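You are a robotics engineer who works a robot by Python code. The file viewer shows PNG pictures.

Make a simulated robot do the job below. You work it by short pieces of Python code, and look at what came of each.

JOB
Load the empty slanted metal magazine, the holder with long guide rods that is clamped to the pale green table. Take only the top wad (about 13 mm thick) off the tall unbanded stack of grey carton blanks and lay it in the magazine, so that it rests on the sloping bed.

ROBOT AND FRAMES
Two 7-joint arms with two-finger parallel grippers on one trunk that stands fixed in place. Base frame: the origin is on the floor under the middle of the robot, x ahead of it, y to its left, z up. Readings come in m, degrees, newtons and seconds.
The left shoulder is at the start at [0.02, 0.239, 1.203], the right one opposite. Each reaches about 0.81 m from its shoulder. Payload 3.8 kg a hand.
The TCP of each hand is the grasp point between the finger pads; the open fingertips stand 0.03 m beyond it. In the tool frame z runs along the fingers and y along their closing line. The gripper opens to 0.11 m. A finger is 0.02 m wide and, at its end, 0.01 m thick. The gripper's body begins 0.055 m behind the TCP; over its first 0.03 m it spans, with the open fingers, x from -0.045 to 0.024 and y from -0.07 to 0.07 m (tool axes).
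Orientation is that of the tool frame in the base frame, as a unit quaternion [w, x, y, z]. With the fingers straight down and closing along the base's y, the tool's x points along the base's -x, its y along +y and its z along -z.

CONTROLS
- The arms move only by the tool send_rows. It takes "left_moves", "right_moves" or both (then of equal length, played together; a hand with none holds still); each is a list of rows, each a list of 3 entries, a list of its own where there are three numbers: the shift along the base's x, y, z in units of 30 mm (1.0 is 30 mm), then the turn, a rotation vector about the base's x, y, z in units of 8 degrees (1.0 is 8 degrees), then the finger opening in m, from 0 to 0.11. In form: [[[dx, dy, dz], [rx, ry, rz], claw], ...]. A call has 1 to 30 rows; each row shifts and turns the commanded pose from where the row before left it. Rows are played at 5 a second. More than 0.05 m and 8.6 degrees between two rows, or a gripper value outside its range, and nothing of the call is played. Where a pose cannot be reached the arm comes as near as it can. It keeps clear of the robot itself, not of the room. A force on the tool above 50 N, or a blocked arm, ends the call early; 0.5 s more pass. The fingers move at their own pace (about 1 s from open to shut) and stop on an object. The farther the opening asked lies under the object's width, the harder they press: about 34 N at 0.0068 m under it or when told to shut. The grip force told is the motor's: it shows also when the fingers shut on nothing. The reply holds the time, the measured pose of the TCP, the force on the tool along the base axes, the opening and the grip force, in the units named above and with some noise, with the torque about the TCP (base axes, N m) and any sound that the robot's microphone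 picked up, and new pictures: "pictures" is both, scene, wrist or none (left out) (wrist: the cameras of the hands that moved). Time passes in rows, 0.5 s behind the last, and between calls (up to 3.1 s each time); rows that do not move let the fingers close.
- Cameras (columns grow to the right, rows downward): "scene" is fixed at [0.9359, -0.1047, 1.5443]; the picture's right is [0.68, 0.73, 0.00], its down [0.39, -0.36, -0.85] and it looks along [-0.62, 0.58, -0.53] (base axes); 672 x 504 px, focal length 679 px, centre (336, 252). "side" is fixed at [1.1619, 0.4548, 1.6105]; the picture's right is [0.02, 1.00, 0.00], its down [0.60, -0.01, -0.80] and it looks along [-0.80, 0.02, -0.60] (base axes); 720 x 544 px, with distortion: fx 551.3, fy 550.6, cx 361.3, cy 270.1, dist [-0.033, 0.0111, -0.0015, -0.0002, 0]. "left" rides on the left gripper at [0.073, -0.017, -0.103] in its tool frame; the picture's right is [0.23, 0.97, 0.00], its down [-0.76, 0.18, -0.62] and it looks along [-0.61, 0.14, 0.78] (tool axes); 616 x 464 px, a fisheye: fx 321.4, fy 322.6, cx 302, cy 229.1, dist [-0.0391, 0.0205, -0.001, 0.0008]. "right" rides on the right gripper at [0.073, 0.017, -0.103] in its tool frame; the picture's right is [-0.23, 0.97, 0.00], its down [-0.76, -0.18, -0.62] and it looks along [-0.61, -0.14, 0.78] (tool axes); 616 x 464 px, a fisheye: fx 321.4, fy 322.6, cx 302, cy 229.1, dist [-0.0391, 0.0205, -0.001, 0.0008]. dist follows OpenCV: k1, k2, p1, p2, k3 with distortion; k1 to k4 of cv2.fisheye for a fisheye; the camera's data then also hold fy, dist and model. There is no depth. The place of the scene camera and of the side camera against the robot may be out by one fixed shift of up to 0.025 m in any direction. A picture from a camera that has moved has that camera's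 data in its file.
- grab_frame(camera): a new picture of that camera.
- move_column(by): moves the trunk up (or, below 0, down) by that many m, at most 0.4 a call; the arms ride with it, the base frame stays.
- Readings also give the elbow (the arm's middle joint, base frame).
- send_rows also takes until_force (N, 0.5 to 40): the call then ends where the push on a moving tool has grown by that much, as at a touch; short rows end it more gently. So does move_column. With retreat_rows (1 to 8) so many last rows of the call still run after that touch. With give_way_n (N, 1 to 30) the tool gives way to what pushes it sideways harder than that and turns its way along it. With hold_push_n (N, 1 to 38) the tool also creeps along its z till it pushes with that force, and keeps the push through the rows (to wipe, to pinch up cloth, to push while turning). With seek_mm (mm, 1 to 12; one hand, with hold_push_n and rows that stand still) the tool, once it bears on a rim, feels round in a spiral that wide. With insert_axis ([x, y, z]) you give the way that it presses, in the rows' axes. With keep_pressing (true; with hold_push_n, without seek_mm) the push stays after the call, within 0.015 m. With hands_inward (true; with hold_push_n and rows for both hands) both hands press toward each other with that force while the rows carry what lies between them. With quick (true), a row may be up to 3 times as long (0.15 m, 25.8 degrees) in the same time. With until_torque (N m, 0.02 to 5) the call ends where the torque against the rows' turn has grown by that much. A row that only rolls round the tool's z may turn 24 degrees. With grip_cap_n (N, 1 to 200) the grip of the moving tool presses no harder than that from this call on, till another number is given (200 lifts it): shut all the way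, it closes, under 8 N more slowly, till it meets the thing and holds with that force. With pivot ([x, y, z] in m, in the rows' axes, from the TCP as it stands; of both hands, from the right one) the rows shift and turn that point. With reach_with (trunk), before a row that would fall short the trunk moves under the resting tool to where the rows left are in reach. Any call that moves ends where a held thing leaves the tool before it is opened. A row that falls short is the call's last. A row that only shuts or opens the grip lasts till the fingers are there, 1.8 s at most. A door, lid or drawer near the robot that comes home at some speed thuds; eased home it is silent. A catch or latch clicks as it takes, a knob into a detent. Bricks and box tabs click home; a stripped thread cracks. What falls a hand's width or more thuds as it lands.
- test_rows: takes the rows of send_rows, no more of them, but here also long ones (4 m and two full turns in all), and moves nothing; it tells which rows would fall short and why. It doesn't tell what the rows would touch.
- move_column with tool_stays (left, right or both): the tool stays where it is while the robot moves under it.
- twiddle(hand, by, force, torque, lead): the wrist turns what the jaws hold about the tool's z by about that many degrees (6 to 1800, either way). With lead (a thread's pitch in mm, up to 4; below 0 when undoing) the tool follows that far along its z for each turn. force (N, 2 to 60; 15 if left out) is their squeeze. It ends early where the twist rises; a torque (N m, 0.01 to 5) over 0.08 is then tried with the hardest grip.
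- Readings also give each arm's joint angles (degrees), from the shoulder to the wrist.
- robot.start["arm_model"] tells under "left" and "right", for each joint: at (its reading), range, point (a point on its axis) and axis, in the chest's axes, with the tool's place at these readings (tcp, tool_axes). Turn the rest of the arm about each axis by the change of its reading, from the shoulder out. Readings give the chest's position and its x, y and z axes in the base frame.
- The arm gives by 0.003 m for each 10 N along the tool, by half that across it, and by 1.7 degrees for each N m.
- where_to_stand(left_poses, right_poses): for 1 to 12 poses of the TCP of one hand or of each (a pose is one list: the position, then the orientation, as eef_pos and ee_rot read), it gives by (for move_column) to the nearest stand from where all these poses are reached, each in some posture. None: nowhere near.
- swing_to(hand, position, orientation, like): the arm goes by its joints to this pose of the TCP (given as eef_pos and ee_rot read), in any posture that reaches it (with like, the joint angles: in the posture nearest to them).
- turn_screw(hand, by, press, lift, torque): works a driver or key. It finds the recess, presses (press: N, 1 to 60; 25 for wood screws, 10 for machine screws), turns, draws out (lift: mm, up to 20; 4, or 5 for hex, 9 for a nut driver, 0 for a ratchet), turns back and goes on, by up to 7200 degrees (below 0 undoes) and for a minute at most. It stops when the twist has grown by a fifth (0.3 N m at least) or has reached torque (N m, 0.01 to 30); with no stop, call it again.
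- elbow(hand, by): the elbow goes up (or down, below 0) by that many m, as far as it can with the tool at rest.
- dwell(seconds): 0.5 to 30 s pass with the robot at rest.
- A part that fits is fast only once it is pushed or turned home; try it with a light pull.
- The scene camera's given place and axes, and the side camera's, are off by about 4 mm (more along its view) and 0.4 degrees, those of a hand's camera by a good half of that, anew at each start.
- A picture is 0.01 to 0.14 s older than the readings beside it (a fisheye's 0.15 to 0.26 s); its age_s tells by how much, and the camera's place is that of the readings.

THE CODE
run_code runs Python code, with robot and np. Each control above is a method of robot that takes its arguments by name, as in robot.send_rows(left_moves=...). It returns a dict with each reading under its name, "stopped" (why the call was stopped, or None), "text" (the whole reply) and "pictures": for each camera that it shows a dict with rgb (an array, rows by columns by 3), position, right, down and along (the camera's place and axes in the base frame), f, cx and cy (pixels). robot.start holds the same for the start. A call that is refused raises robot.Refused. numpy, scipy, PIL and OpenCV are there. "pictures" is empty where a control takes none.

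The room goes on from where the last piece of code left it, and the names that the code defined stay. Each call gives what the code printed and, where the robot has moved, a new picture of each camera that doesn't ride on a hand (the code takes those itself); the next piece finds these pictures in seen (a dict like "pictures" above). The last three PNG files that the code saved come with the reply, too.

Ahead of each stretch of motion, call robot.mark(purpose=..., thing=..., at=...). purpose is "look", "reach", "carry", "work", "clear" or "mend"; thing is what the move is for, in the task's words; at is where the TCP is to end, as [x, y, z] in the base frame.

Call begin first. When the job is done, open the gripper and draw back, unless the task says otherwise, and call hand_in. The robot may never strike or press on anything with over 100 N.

Request:
begin()

```text
The code runs in /workdir/runs/start0.
time_s: 0.0
left_eef_pos: [0.2716, 0.4124, 1.1597]
left_ee_rot: [0.001, 0.0, 1.0, 0.001]
left_wrist_force: [0.3, 0.1, 0.5]
left_torque: [-0.02, 0.01, 0.01]
left_opening: 0.1101
left_finger_force: 0.0
left_joint angles: [52.2, 88.9, -21.5, 125.4, 108.3, -115.0, 40.2]
left_elbow: [0.0504, 0.5618, 1.2126]
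right_eef_pos: [0.4201, 0.0385, 1.1724]
right_ee_rot: [0.0, 0.0, 1.0, 0.0]
right_wrist_force: [-0.8, 0.0, 0.5]
right_torque: [0.02, -0.01, 0.0]
right_opening: 0.1099
right_finger_force: 0.1
right_joint angles: [97.6, 3.3, -70.9, 80.5, -85.4, 110.4, -100.7]
right_elbow: [0.3391, -0.2273, 1.2545]
trunk travel left (down, up): [-0.3, 0.27]
chest position: [-0.0006, 0.0005, 1.2029]
chest axes: [[1.0, -0.0002, 0.0], [0.0002, 1.0, 0.0], [0.0, 0.0, 1.0]]
at 0 s; pictures: scene, side
```

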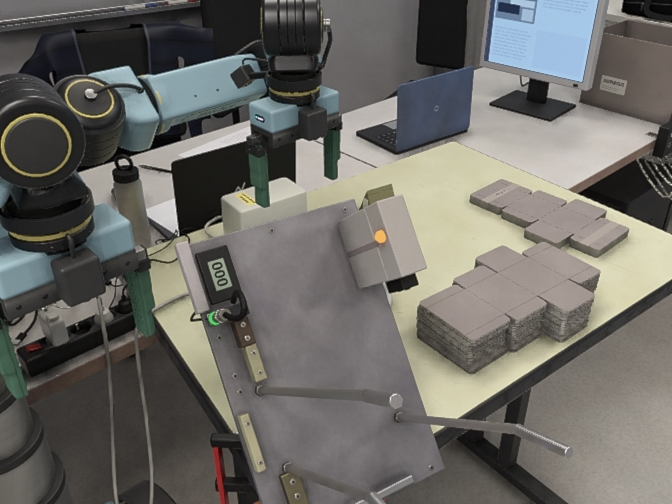

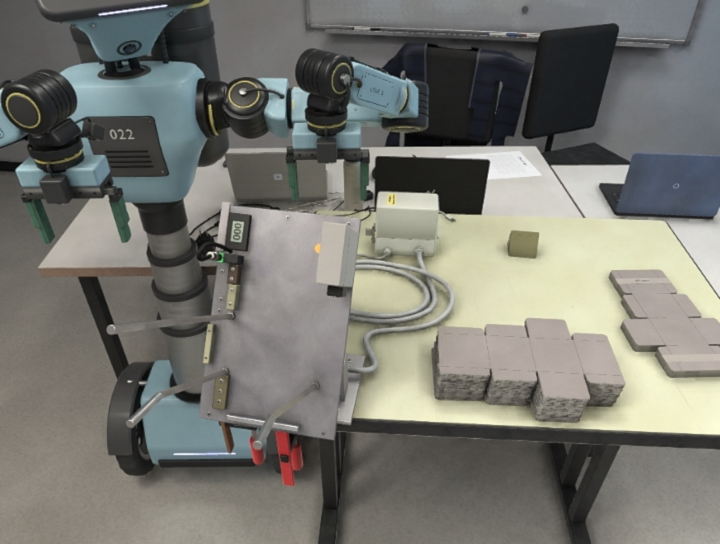

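```python
from PIL import Image
import cv2
print(robot.start.keys())
for k,v in robot.start['pictures'].items():
    print(k,{a:b for a,b in v.items() if a!='rgb'})
S0=robot.start['pictures']
def save(im,name,crop=None,s=2):
    im=np.asarray(im)
    if crop: im=im[crop[1]:crop[3],crop[0]:crop[2]]
    Image.fromarray(im).resize((int(im.shape[1]*s),int(im.shape[0]*s)),Image.BICUBIC).save(name)
save(S0['scene']['rgb'],'a.png',(150,150,672,504),2.6)
save(S0['side']['rgb'],'b.png',(90,170,720,500),2.2)
print(robot.start['arm_model'])
```

```text
dict_keys(['stopped', 'text', 'time_s', 'left_eef_pos', 'left_ee_rot', 'left_wrist_force', 'left_torque', 'left_opening', 'left_finger_force', 'left_joint angles', 'left_elbow', 'right_eef_pos', 'right_ee_rot', 'right_wrist_force', 'right_torque', 'right_opening', 'right_finger_force', 'right_joint angles', 'right_elbow', 'trunk travel left (down, up)', 'chest position', 'chest axes', 'pictures', 'arm_model'])
scene {'position': array([ 0.9359, -0.1047,  1.5443]), 'right': array([0.683 , 0.7304, 0.    ]), 'down': array([ 0.3898, -0.3645, -0.8457]), 'along': array([-0.6177,  0.5777, -0.5337]), 'f': 678.9, 'cx': 336.0, 'cy': 252.0, 'age_s': 0.094}
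right {'position': array([0.3471, 0.0562, 1.2757]), 'right': array([ 2.296e-01,  9.733e-01, -6.000e-04]), 'down': array([ 0.7609, -0.1791,  0.6236]), 'along': array([ 0.6069, -0.1436, -0.7817]), 'f': 321.4, 'cx': 302.0, 'cy': 229.1, 'fy': 322.6, 'dist': array([-0.0391,  0.0205, -0.001 ,  0.0008]), 'model': 'fisheye', 'age_s': 0.207}
left {'position': array([0.198 , 0.3957, 1.2607]), 'right': array([-0.2276,  0.9737,  0.0016]), 'down': array([0.7607, 0.1769, 0.6245]), 'along': array([ 0.6078,  0.1434, -0.781 ]), 'f': 321.4, 'cx': 302.0, 'cy': 229.1, 'fy': 322.6, 'dist': array([-0.0391,  0.0205, -0.001 ,  0.0008]), 'model': 'fisheye', 'age_s': 0.154}
side {'position': array([1.1619, 0.4548, 1.6105]), 'right': array([0.0221, 0.9998, 0.    ]), 'down': array([ 0.5954, -0.0132, -0.8033]), 'along': array([-0.8031,  0.0178, -0.5955]), 'f': 551.3, 'cx': 361.3, 'cy': 270.1, 'fy': 550.6, 'dist': array([-0.033 ,  0.0111, -0.0015, -0.0002,  0.    ]), 'model': 'radial', 'age_s': 0.079}
{'left': {'at': [52.21, 88.94, -21.52, 125.38, 108.31, -114.98, 40.18], 'range': [[-66.0, 170.0], [-23.0, 147.0], [-147.0, 147.0], [2.0, 144.0], [-164.0, 164.0], [-115.0, 115.0], [-172.0, 172.0]], 'point': [[0.02, 0.1698, 0.0], [0.02, 0.2388, 0.0], [0.0214, 0.3355, -0.0011], [0.0501, 0.561, 0.0115], [0.1312, 0.5293, 0.0602], [0.2713, 0.411, 0.1457], [0.2714, 0.4111, 0.0907]], 'axis': [[0.0, -1.0, 0.0], [0.6128, 0.0, 0.7903], [-0.0146, -0.9998, 0.0113], [0.5103, -0.0172, -0.8598], [-0.6926, 0.5844, -0.4228], [-0.6443, -0.7648, -0.0018], [-0.0015, -0.001, 1.0]], 'slides': [False, False, False, False, False, False, False], 'tcp': [0.2716, 0.4112, -0.0443], 'tool_axes': [[-1.0, -0.0012, -0.0015], [-0.0012, 1.0, 0.001], [0.0015, 0.001, -1.0]]}, 'right': {'at': [97.61, 3.28, -70.87, 80.47, -85.38, 110.44, -100.69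], 'range': [[-66.0, 170.0], [-23.0, 147.0], [-147.0, 147.0], [2.0, 144.0], [-164.0, 164.0], [-115.0, 115.0], [-172.0, 172.0]], 'point': [[0.02, -0.1698, 0.0], [0.02, -0.2388, 0.0], [0.1157, -0.2443, 0.0128], [0.3393, -0.2294, 0.0524], [0.3847, -0.148, 0.0879], [0.4199, 0.0384, 0.1586], [0.4199, 0.0384, 0.1036]], 'axis': [[0.0, -1.0, 0.0], [0.1324, 0.0, -0.9912], [0.9896, -0.0572, 0.1322], [-0.1437, -0.3272, 0.934], [0.1739, 0.9207, 0.3493], [-0.9826, 0.1855, 0.0001], [-0.0001, 0.0, -1.0]], 'slides': [False, False, False, False, False, False, False], 'tcp': [0.4199, 0.0384, -0.0314], 'tool_axes': [[-1.0, 0.0, 0.0001], [0.0, 1.0, 0.0], [-0.0001, 0.0, -1.0]]}}
at 0 s; pictures: a.png, b.png
```

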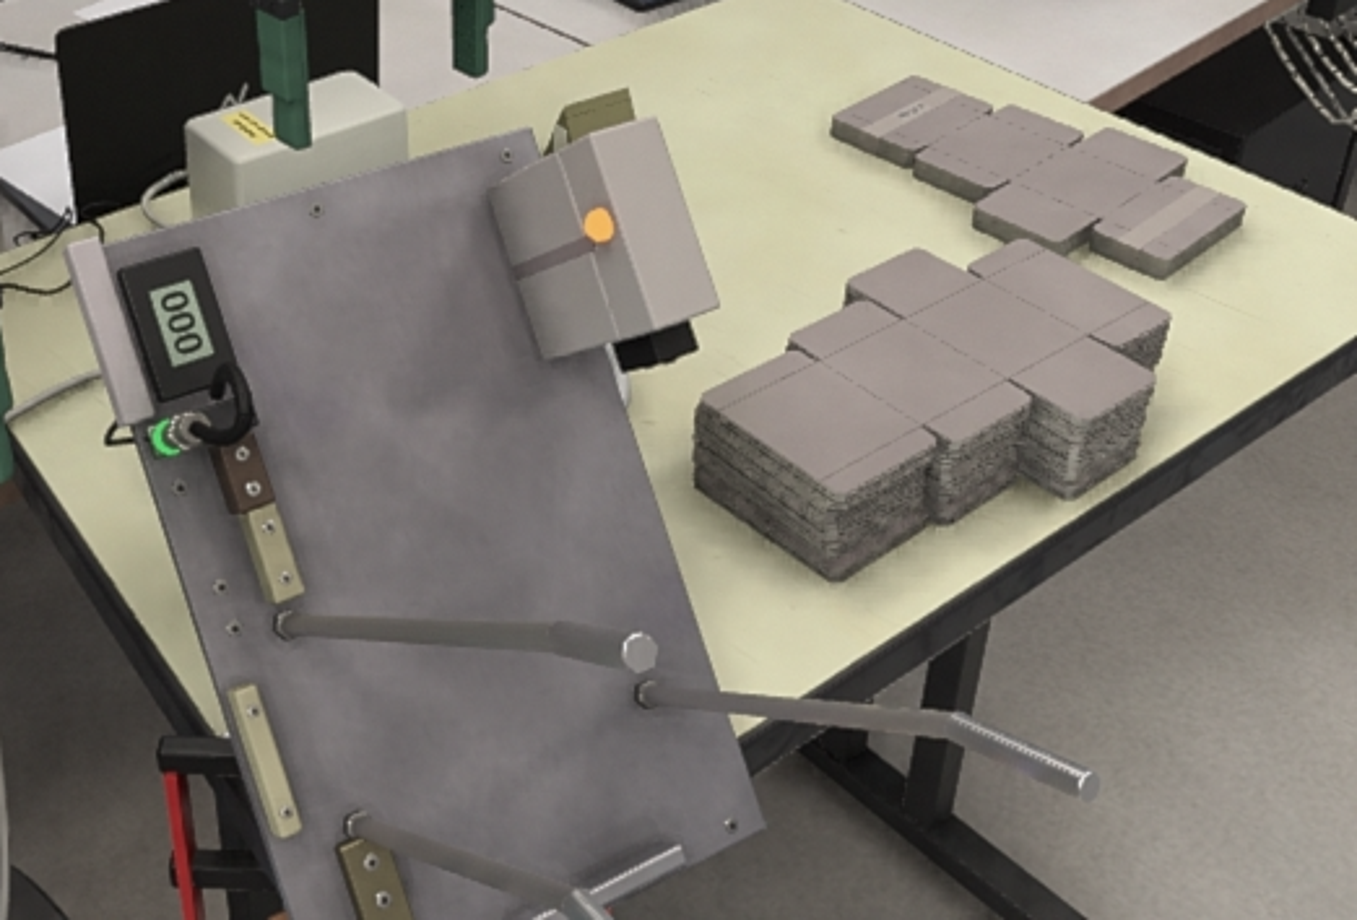

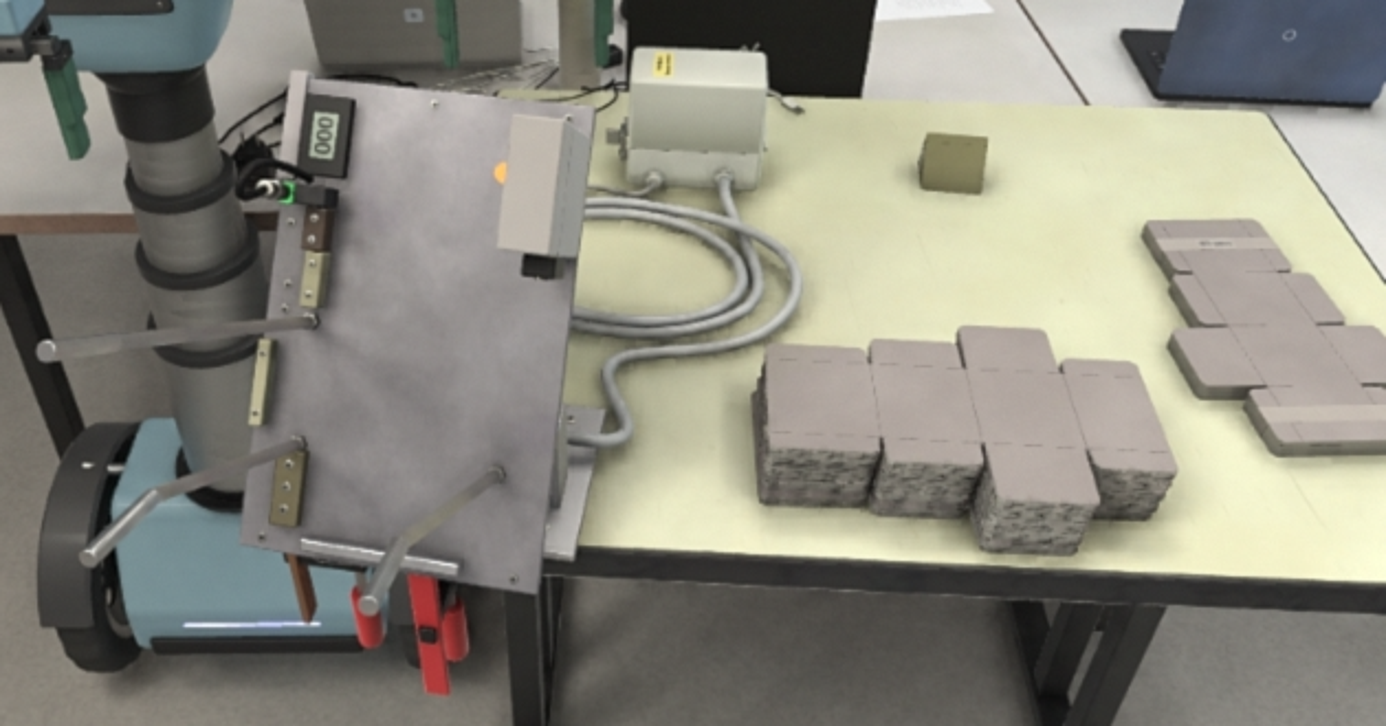

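```python
L0=robot.grab_frame(camera='left'); R0=robot.grab_frame(camera='right')
print(L0['text']); 
for r in (L0,R0):
  for k,v in r['pictures'].items():
    print(k,{a:b for a,b in v.items() if a!='rgb'})
    save(v['rgb'],k+'0.png',None,2)
```

```text
taken
left {'position': array([0.198 , 0.3957, 1.2607]), 'right': array([-0.2276,  0.9737,  0.0016]), 'down': array([0.7607, 0.1769, 0.6245]), 'along': array([ 0.6078,  0.1434, -0.781 ]), 'f': 321.4, 'cx': 302.0, 'cy': 229.1, 'fy': 322.6, 'dist': array([-0.0391,  0.0205, -0.001 ,  0.0008]), 'model': 'fisheye', 'age_s': 0.154}
right {'position': array([0.3471, 0.0562, 1.2757]), 'right': array([ 2.296e-01,  9.733e-01, -6.000e-04]), 'down': array([ 0.7609, -0.1791,  0.6236]), 'along': array([ 0.6069, -0.1436, -0.7817]), 'f': 321.4, 'cx': 302.0, 'cy': 229.1, 'fy': 322.6, 'dist': array([-0.0391,  0.0205, -0.001 ,  0.0008]), 'model': 'fisheye', 'age_s': 0.207}
at 0 s; pictures: left0.png, right0.png
```

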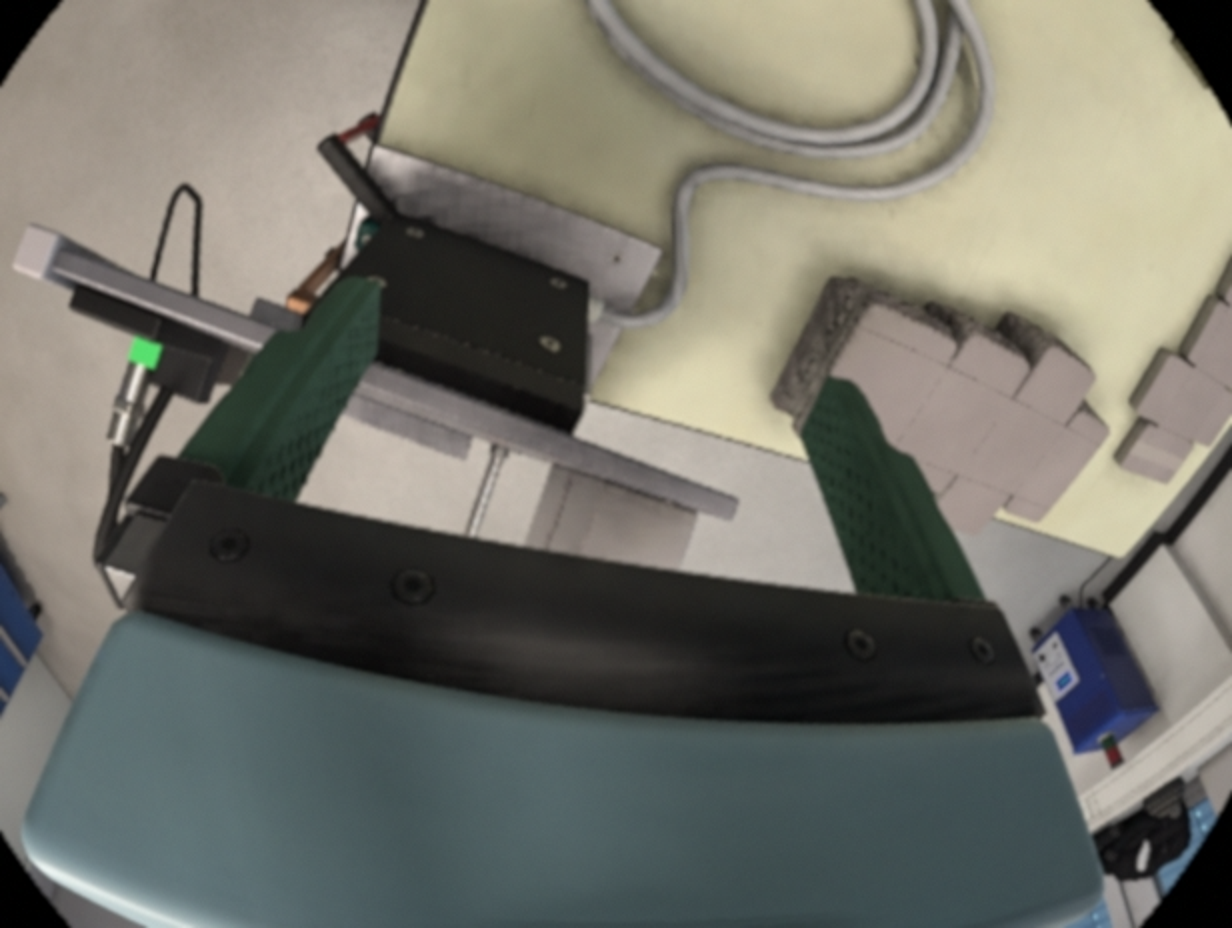

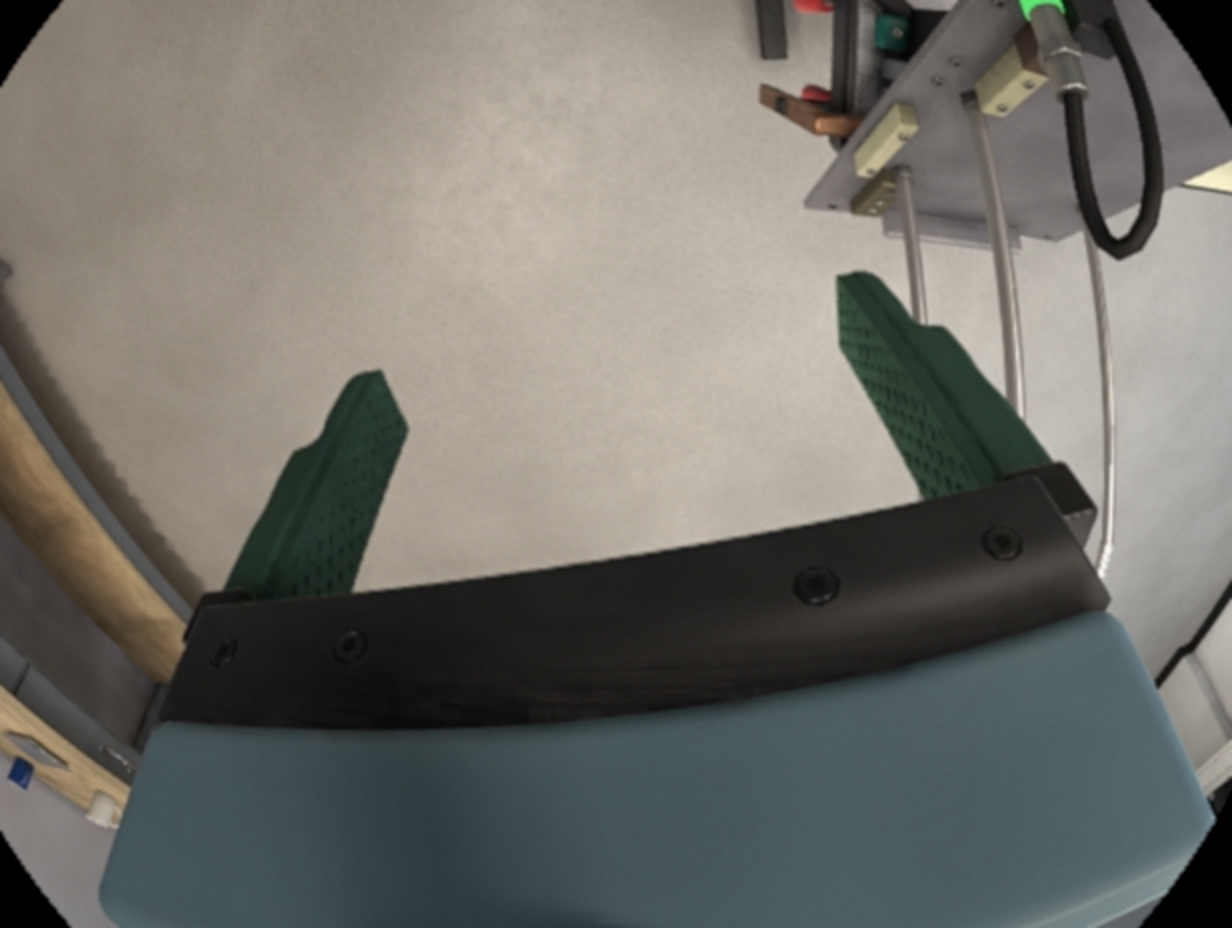

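```python
def avg(cam,n=8):
    ims=[];
    for i in range(n):
        r=robot.grab_frame(camera=cam); p=r['pictures'][cam]; ims.append(p['rgb'].astype(float))
    p=dict(p); p['rgb']=np.mean(ims,0).clip(0,255).astype(np.uint8); return p
SC=avg('scene'); SD=avg('side'); LC=avg('left'); RC=avg('right')
def Rm(c):
    R=np.array([c['right'],c['down'],c['along']],float); u,s,vt=np.linalg.svd(R); return u@vt
def K(c): return np.array([[c['f'],0,c['cx']],[0,c.get('fy',c['f']),c['cy']],[0,0,1.]])
def proj(c,P):
    P=np.atleast_2d(np.array(P,float)); X=(P-c['position'])@Rm(c).T
    m=c.get('model')
    if m=='fisheye':
        r=np.hypot(X[:,0],X[:,1]); th=np.arctan2(r,X[:,2]); k=c['dist']
        td=th*(1+k[0]*th**2+k[1]*th**4+k[2]*th**6+k[3]*th**8)
        return np.c_[c['f']*td*X[:,0]/r+c['cx'],c['fy']*td*X[:,1]/r+c['cy']]
    d=np.array(c.get('dist',np.zeros(5)),float)
    return cv2.projectPoints(X,np.zeros(3),np.zeros(3),K(c),d)[0][:,0]
def ray(c,uv):
    uv=np.array(uv,float).reshape(1,1,2)
    if c.get('model')=='fisheye': n=cv2.fisheye.undistortPoints(uv,K(c),np.array(c['dist'],float))[0,0]
    else: n=cv2.undistortPoints(uv,K(c),np.array(c.get('dist',np.zeros(5)),float))[0,0]
    d=Rm(c).T@np.array([n[0],n[1],1.]); return d/np.linalg.norm(d)
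def tri(*obs):
    A=np.zeros((3,3));b=np.zeros(3)
    for c,uv in obs:
        d=ray(c,uv);M=np.eye(3)-np.outer(d,d);A+=M;b+=M@c['position']
    P=np.linalg.solve(A,b)
    return P,[np.round(proj(c,P)[0]-uv,1) for c,uv in obs]
def onplane(c,uv,p0,n=(0,0,1)):
    d=ray(c,uv);n=np.array(n,float)
    if np.isscalar(p0): p0=np.array([0,0,p0])
    return c['position']+d*((p0-c['position'])@n)/(d@n)
from PIL import ImageDraw
def zoom(c,name,crop,s,pts=None,lines=None,grid=10,gam=1.0):
    im=c['rgb'][crop[1]:crop[3],crop[0]:crop[2]]
    if gam!=1: im=(255*(im/255.)**gam).astype(np.uint8)
    I=Image.fromarray(im).resize((int(im.shape[1]*s),int(im.shape[0]*s)),Image.BICUBIC); D=ImageDraw.Draw(I)
    f=lambda u,v:((u-crop[0]+.5)*s,(v-crop[1]+.5)*s)
    if grid:
        for u in range((crop[0]//grid+1)*grid,crop[2],grid):
            x,_=f(u,0); D.line([x,0,x,8],fill='red'); D.text((x-8,9),str(u),fill='red')
        for v in range((crop[1]//grid+1)*grid,crop[3],grid):
            _,y=f(0,v); D.line([0,y,8,y],fill='red'); D.text((10,y-5),str(v),fill='red')
    if pts is not None:
        for u,v in proj(c,pts):
            x,y=f(u,v); D.ellipse([x-3,y-3,x+3,y+3],outline='red')
    for Ln in (lines or []):
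        Ln=np.array(Ln); Q=np.concatenate([np.linspace(Ln[i],Ln[i+1],8) for i in range(len(Ln)-1)])
        D.line([f(u,v) for u,v in proj(c,Q)],fill='cyan')
    I.save(name)
zoom(SC,'a.png',(400,225,620,390),6)
zoom(SD,'b.png',(420,305,640,435),6)
zoom(LC,'c.png',(370,120,570,280),6)
```

```text
at 0 s; pictures: a.png, b.png, c.png
```

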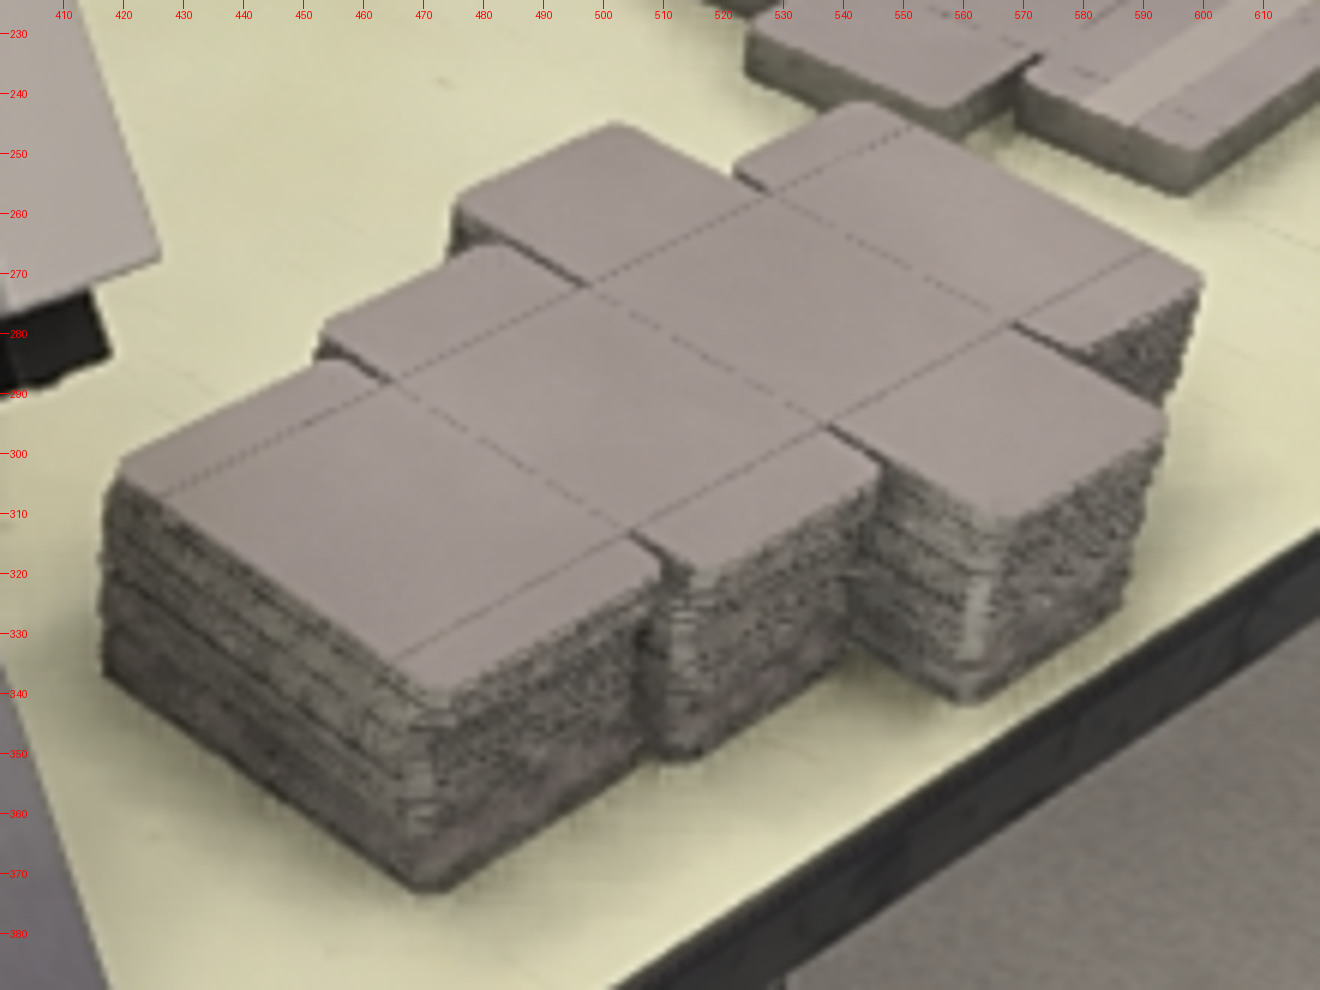

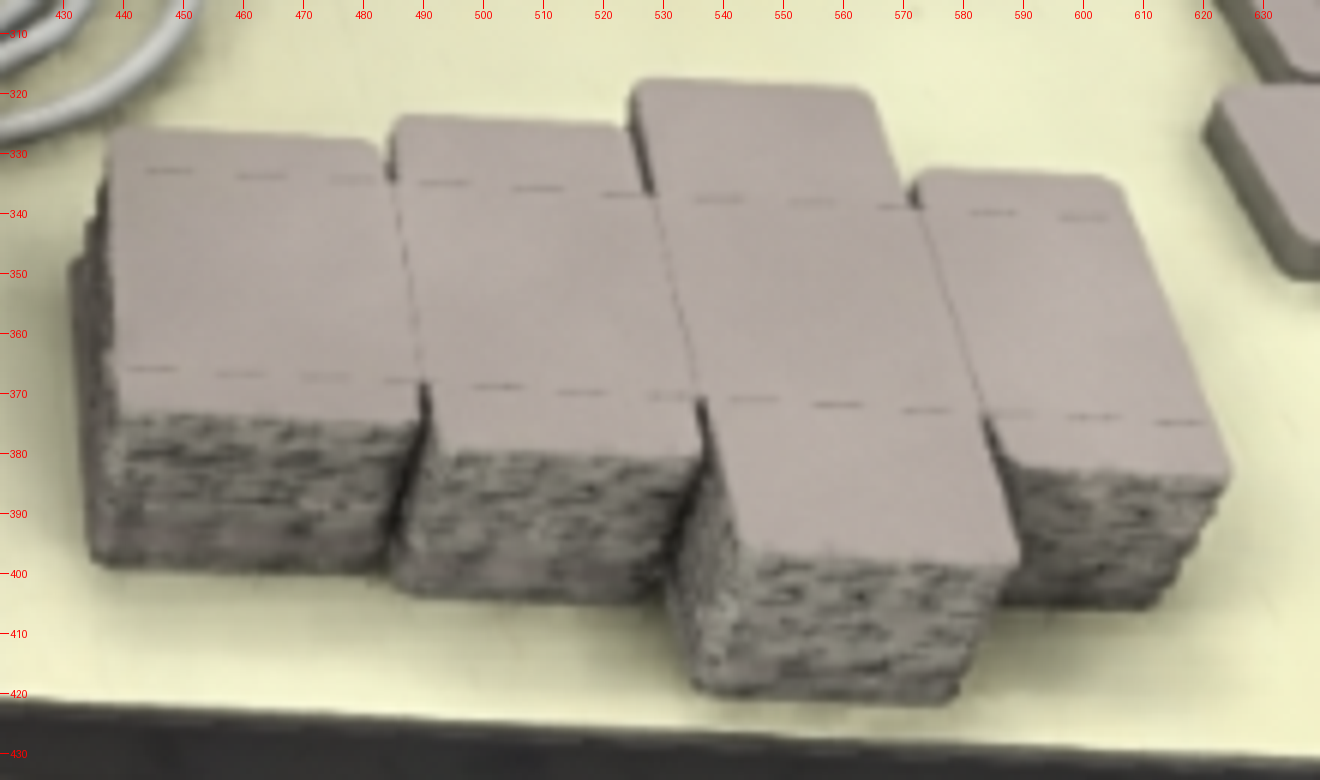

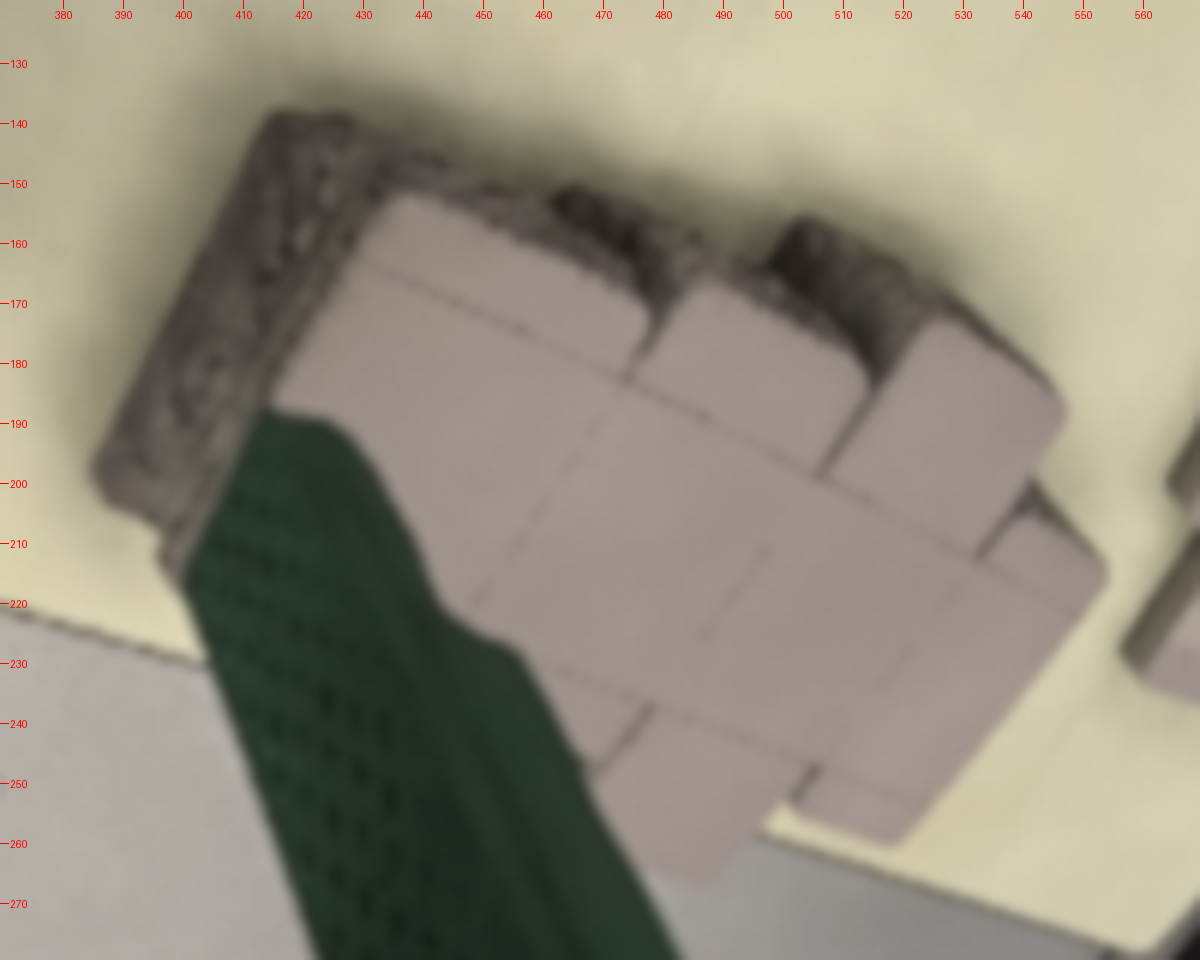

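```python
obs={'A1':dict(sc=(464.7,288.2),sd=(485,334.8),l=(474.2,182.5)),
'A2':dict(sc=(497.5,272.3),sd=(528,337.2),l=(506.5,199)),
'A3':dict(sc=(527.8,256.7),sd=(572.3,339.2),l=(532.3,212.8)),
'B1':dict(sc=(504.5,313),sd=(490.2,368)),
'B2':dict(sc=(537.5,295.3),sd=(536.3,370.7),l=(478.5,236.8)),
'B3':dict(sc=(567.8,278.3),sd=(583.8,373.5),l=(506,246.8))}
np.set_printoptions(precision=4,suppress=True,linewidth=150)
for k,o in obs.items():
    P,e=tri((SC,o['sc']),(SD,o['sd'])); print(k,P,e, (proj(LC,P)[0]-o['l']) if 'l' in o else '')
zoom(SC,'a.png',(165,180,445,400),4.5)
zoom(SC,'b.png',(195,340,595,504),3.5)
zoom(SD,'c.png',(95,190,385,490),4)
```

```text
A1 [0.386  0.7119 0.8694] [array([-0.7, -2.2]), array([-0.3,  2. ])] [-7.9633 18.2742]
A2 [0.3955 0.7938 0.8697] [array([-0.8, -2.2]), array([-0.3,  2.1])] [-8.753  16.5959]
A3 [0.4026 0.8788 0.869 ] [array([-0.7, -2.1]), array([-0.3,  2.1])] [-7.6759 14.4145]
B1 [0.4736 0.7037 0.8692] [array([-0.9, -2.4]), array([-0.4,  2.3])] 
B2 [0.4829 0.7859 0.8694] [array([-0.9, -2.4]), array([-0.4,  2.4])] [-7.5311 14.6323]
B3 [0.4901 0.8713 0.8676] [array([-0.8, -2.1]), array([-0.3,  2.2])] [-7.201  12.6493]
at 0 s; pictures: a.png, b.png, c.png
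```

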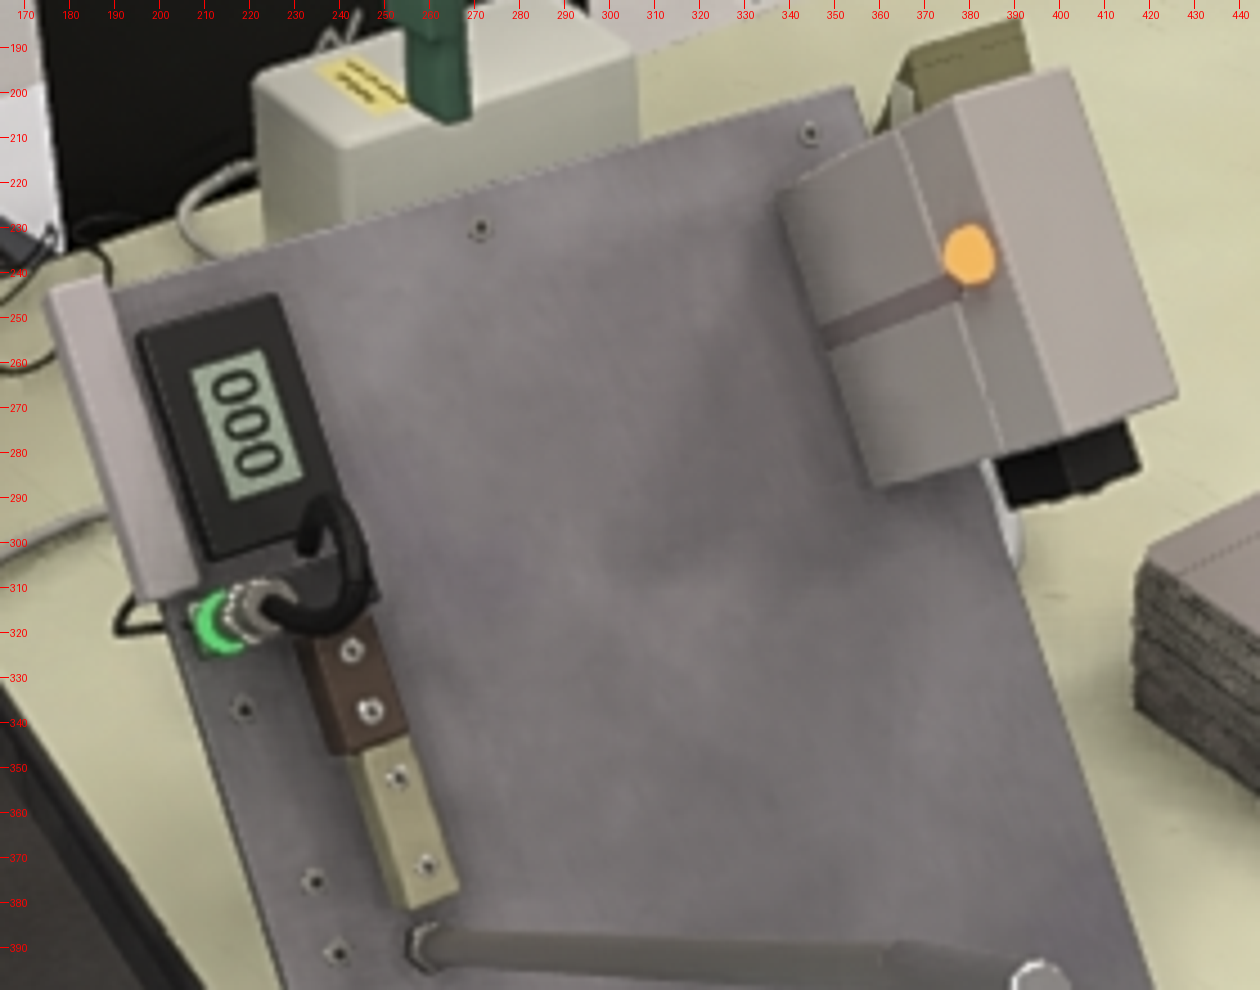

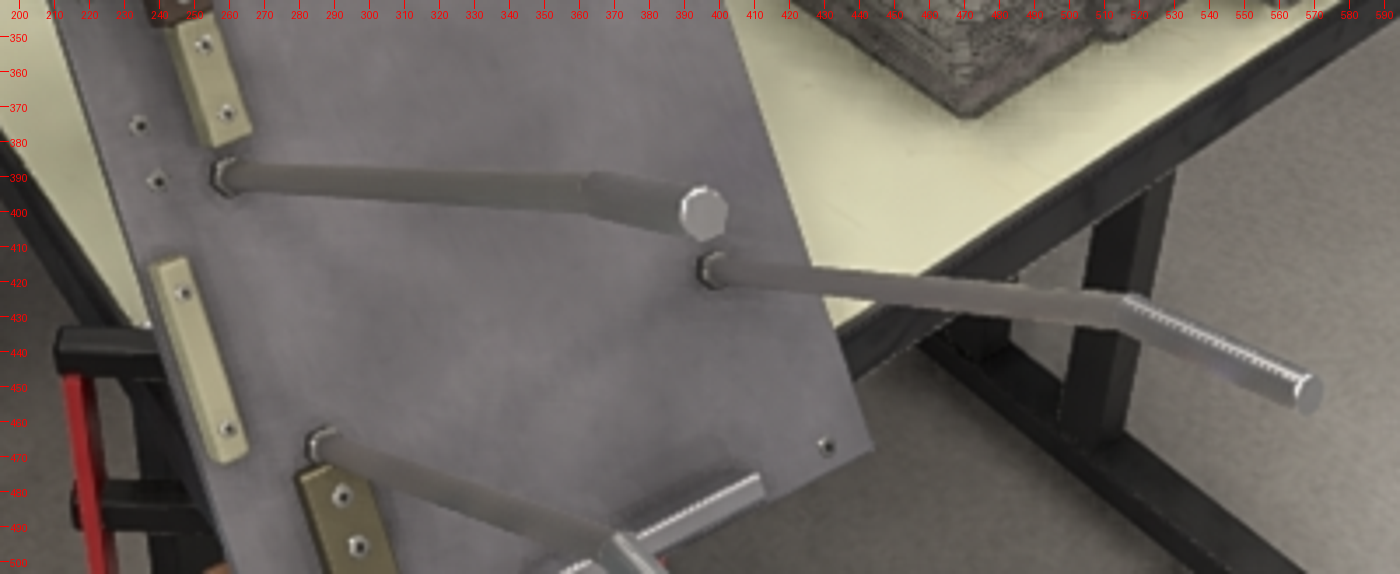

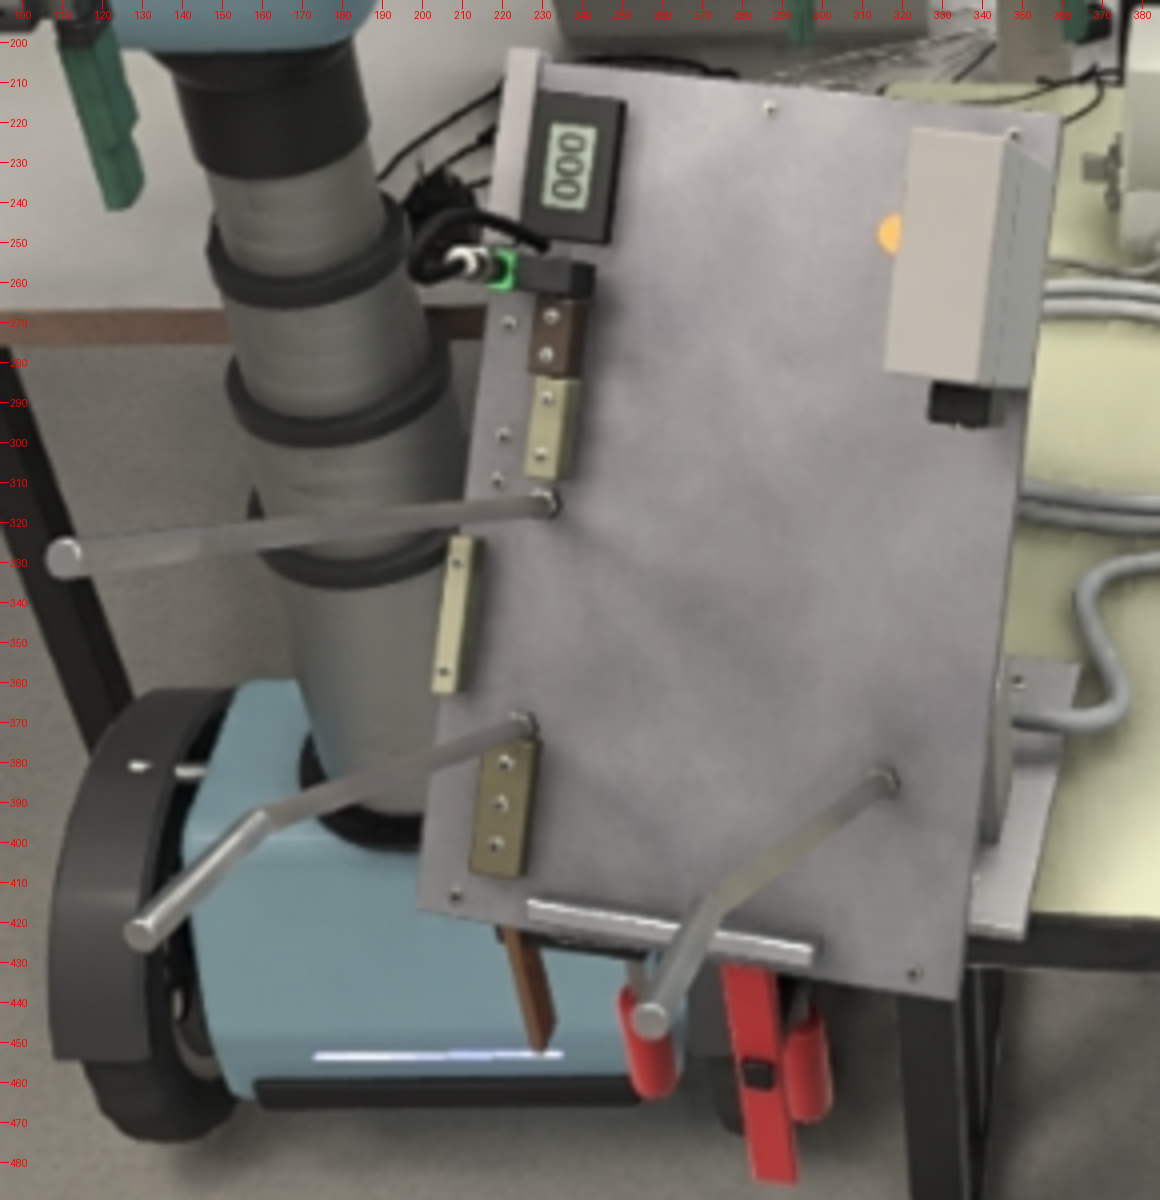

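```python
from scipy.spatial.transform import Rotation as Ro
def Q(q): return Ro.from_quat([q[1],q[2],q[3],q[0]])
st=robot.start
def fingerlines(p,R,op):
    out=[]
    for s in (-1,1):
        a=s*op/2;b=s*(op/2+.01)
        pts=np.array([[-.01,a,.03],[.01,a,.03],[.01,b,.03],[-.01,b,.03],[-.01,a,.03]])
        out.append(R.apply(pts)+p)
    return out
FL=fingerlines(np.array(st['left_eef_pos']),Q(st['left_ee_rot']),.11)+fingerlines(np.array(st['right_eef_pos']),Q(st['right_ee_rot']),.11)
def multi(items,name):
    ims=[]
    for it in items:
        zoom(it[0],'_t.png',*it[1:3],**(it[3] if len(it)>3 else {})); ims.append(Image.open('_t.png').copy())
    W=sum(i.width for i in ims);H=max(i.height for i in ims);I=Image.new('RGB',(W,H));x=0
    for i in ims: I.paste(i,(x,0));x+=i.width
    I.save(name)
    import os; os.remove('_t.png')
multi([(SC,(235,120,355,220),6,dict(lines=FL,gam=.7)),(SC,(0,290,170,420),4.5,dict(lines=FL,gam=.7))],'a.png')
multi([(SD,(275,140,385,215),6,dict(lines=FL,gam=.7)),(SD,(10,180,145,260),6,dict(lines=FL,gam=.7))],'b.png')
zoom(RC,'c.png',(370,0,616,300),4.2)
```

```text
at 0 s; pictures: a.png, b.png, c.png
```

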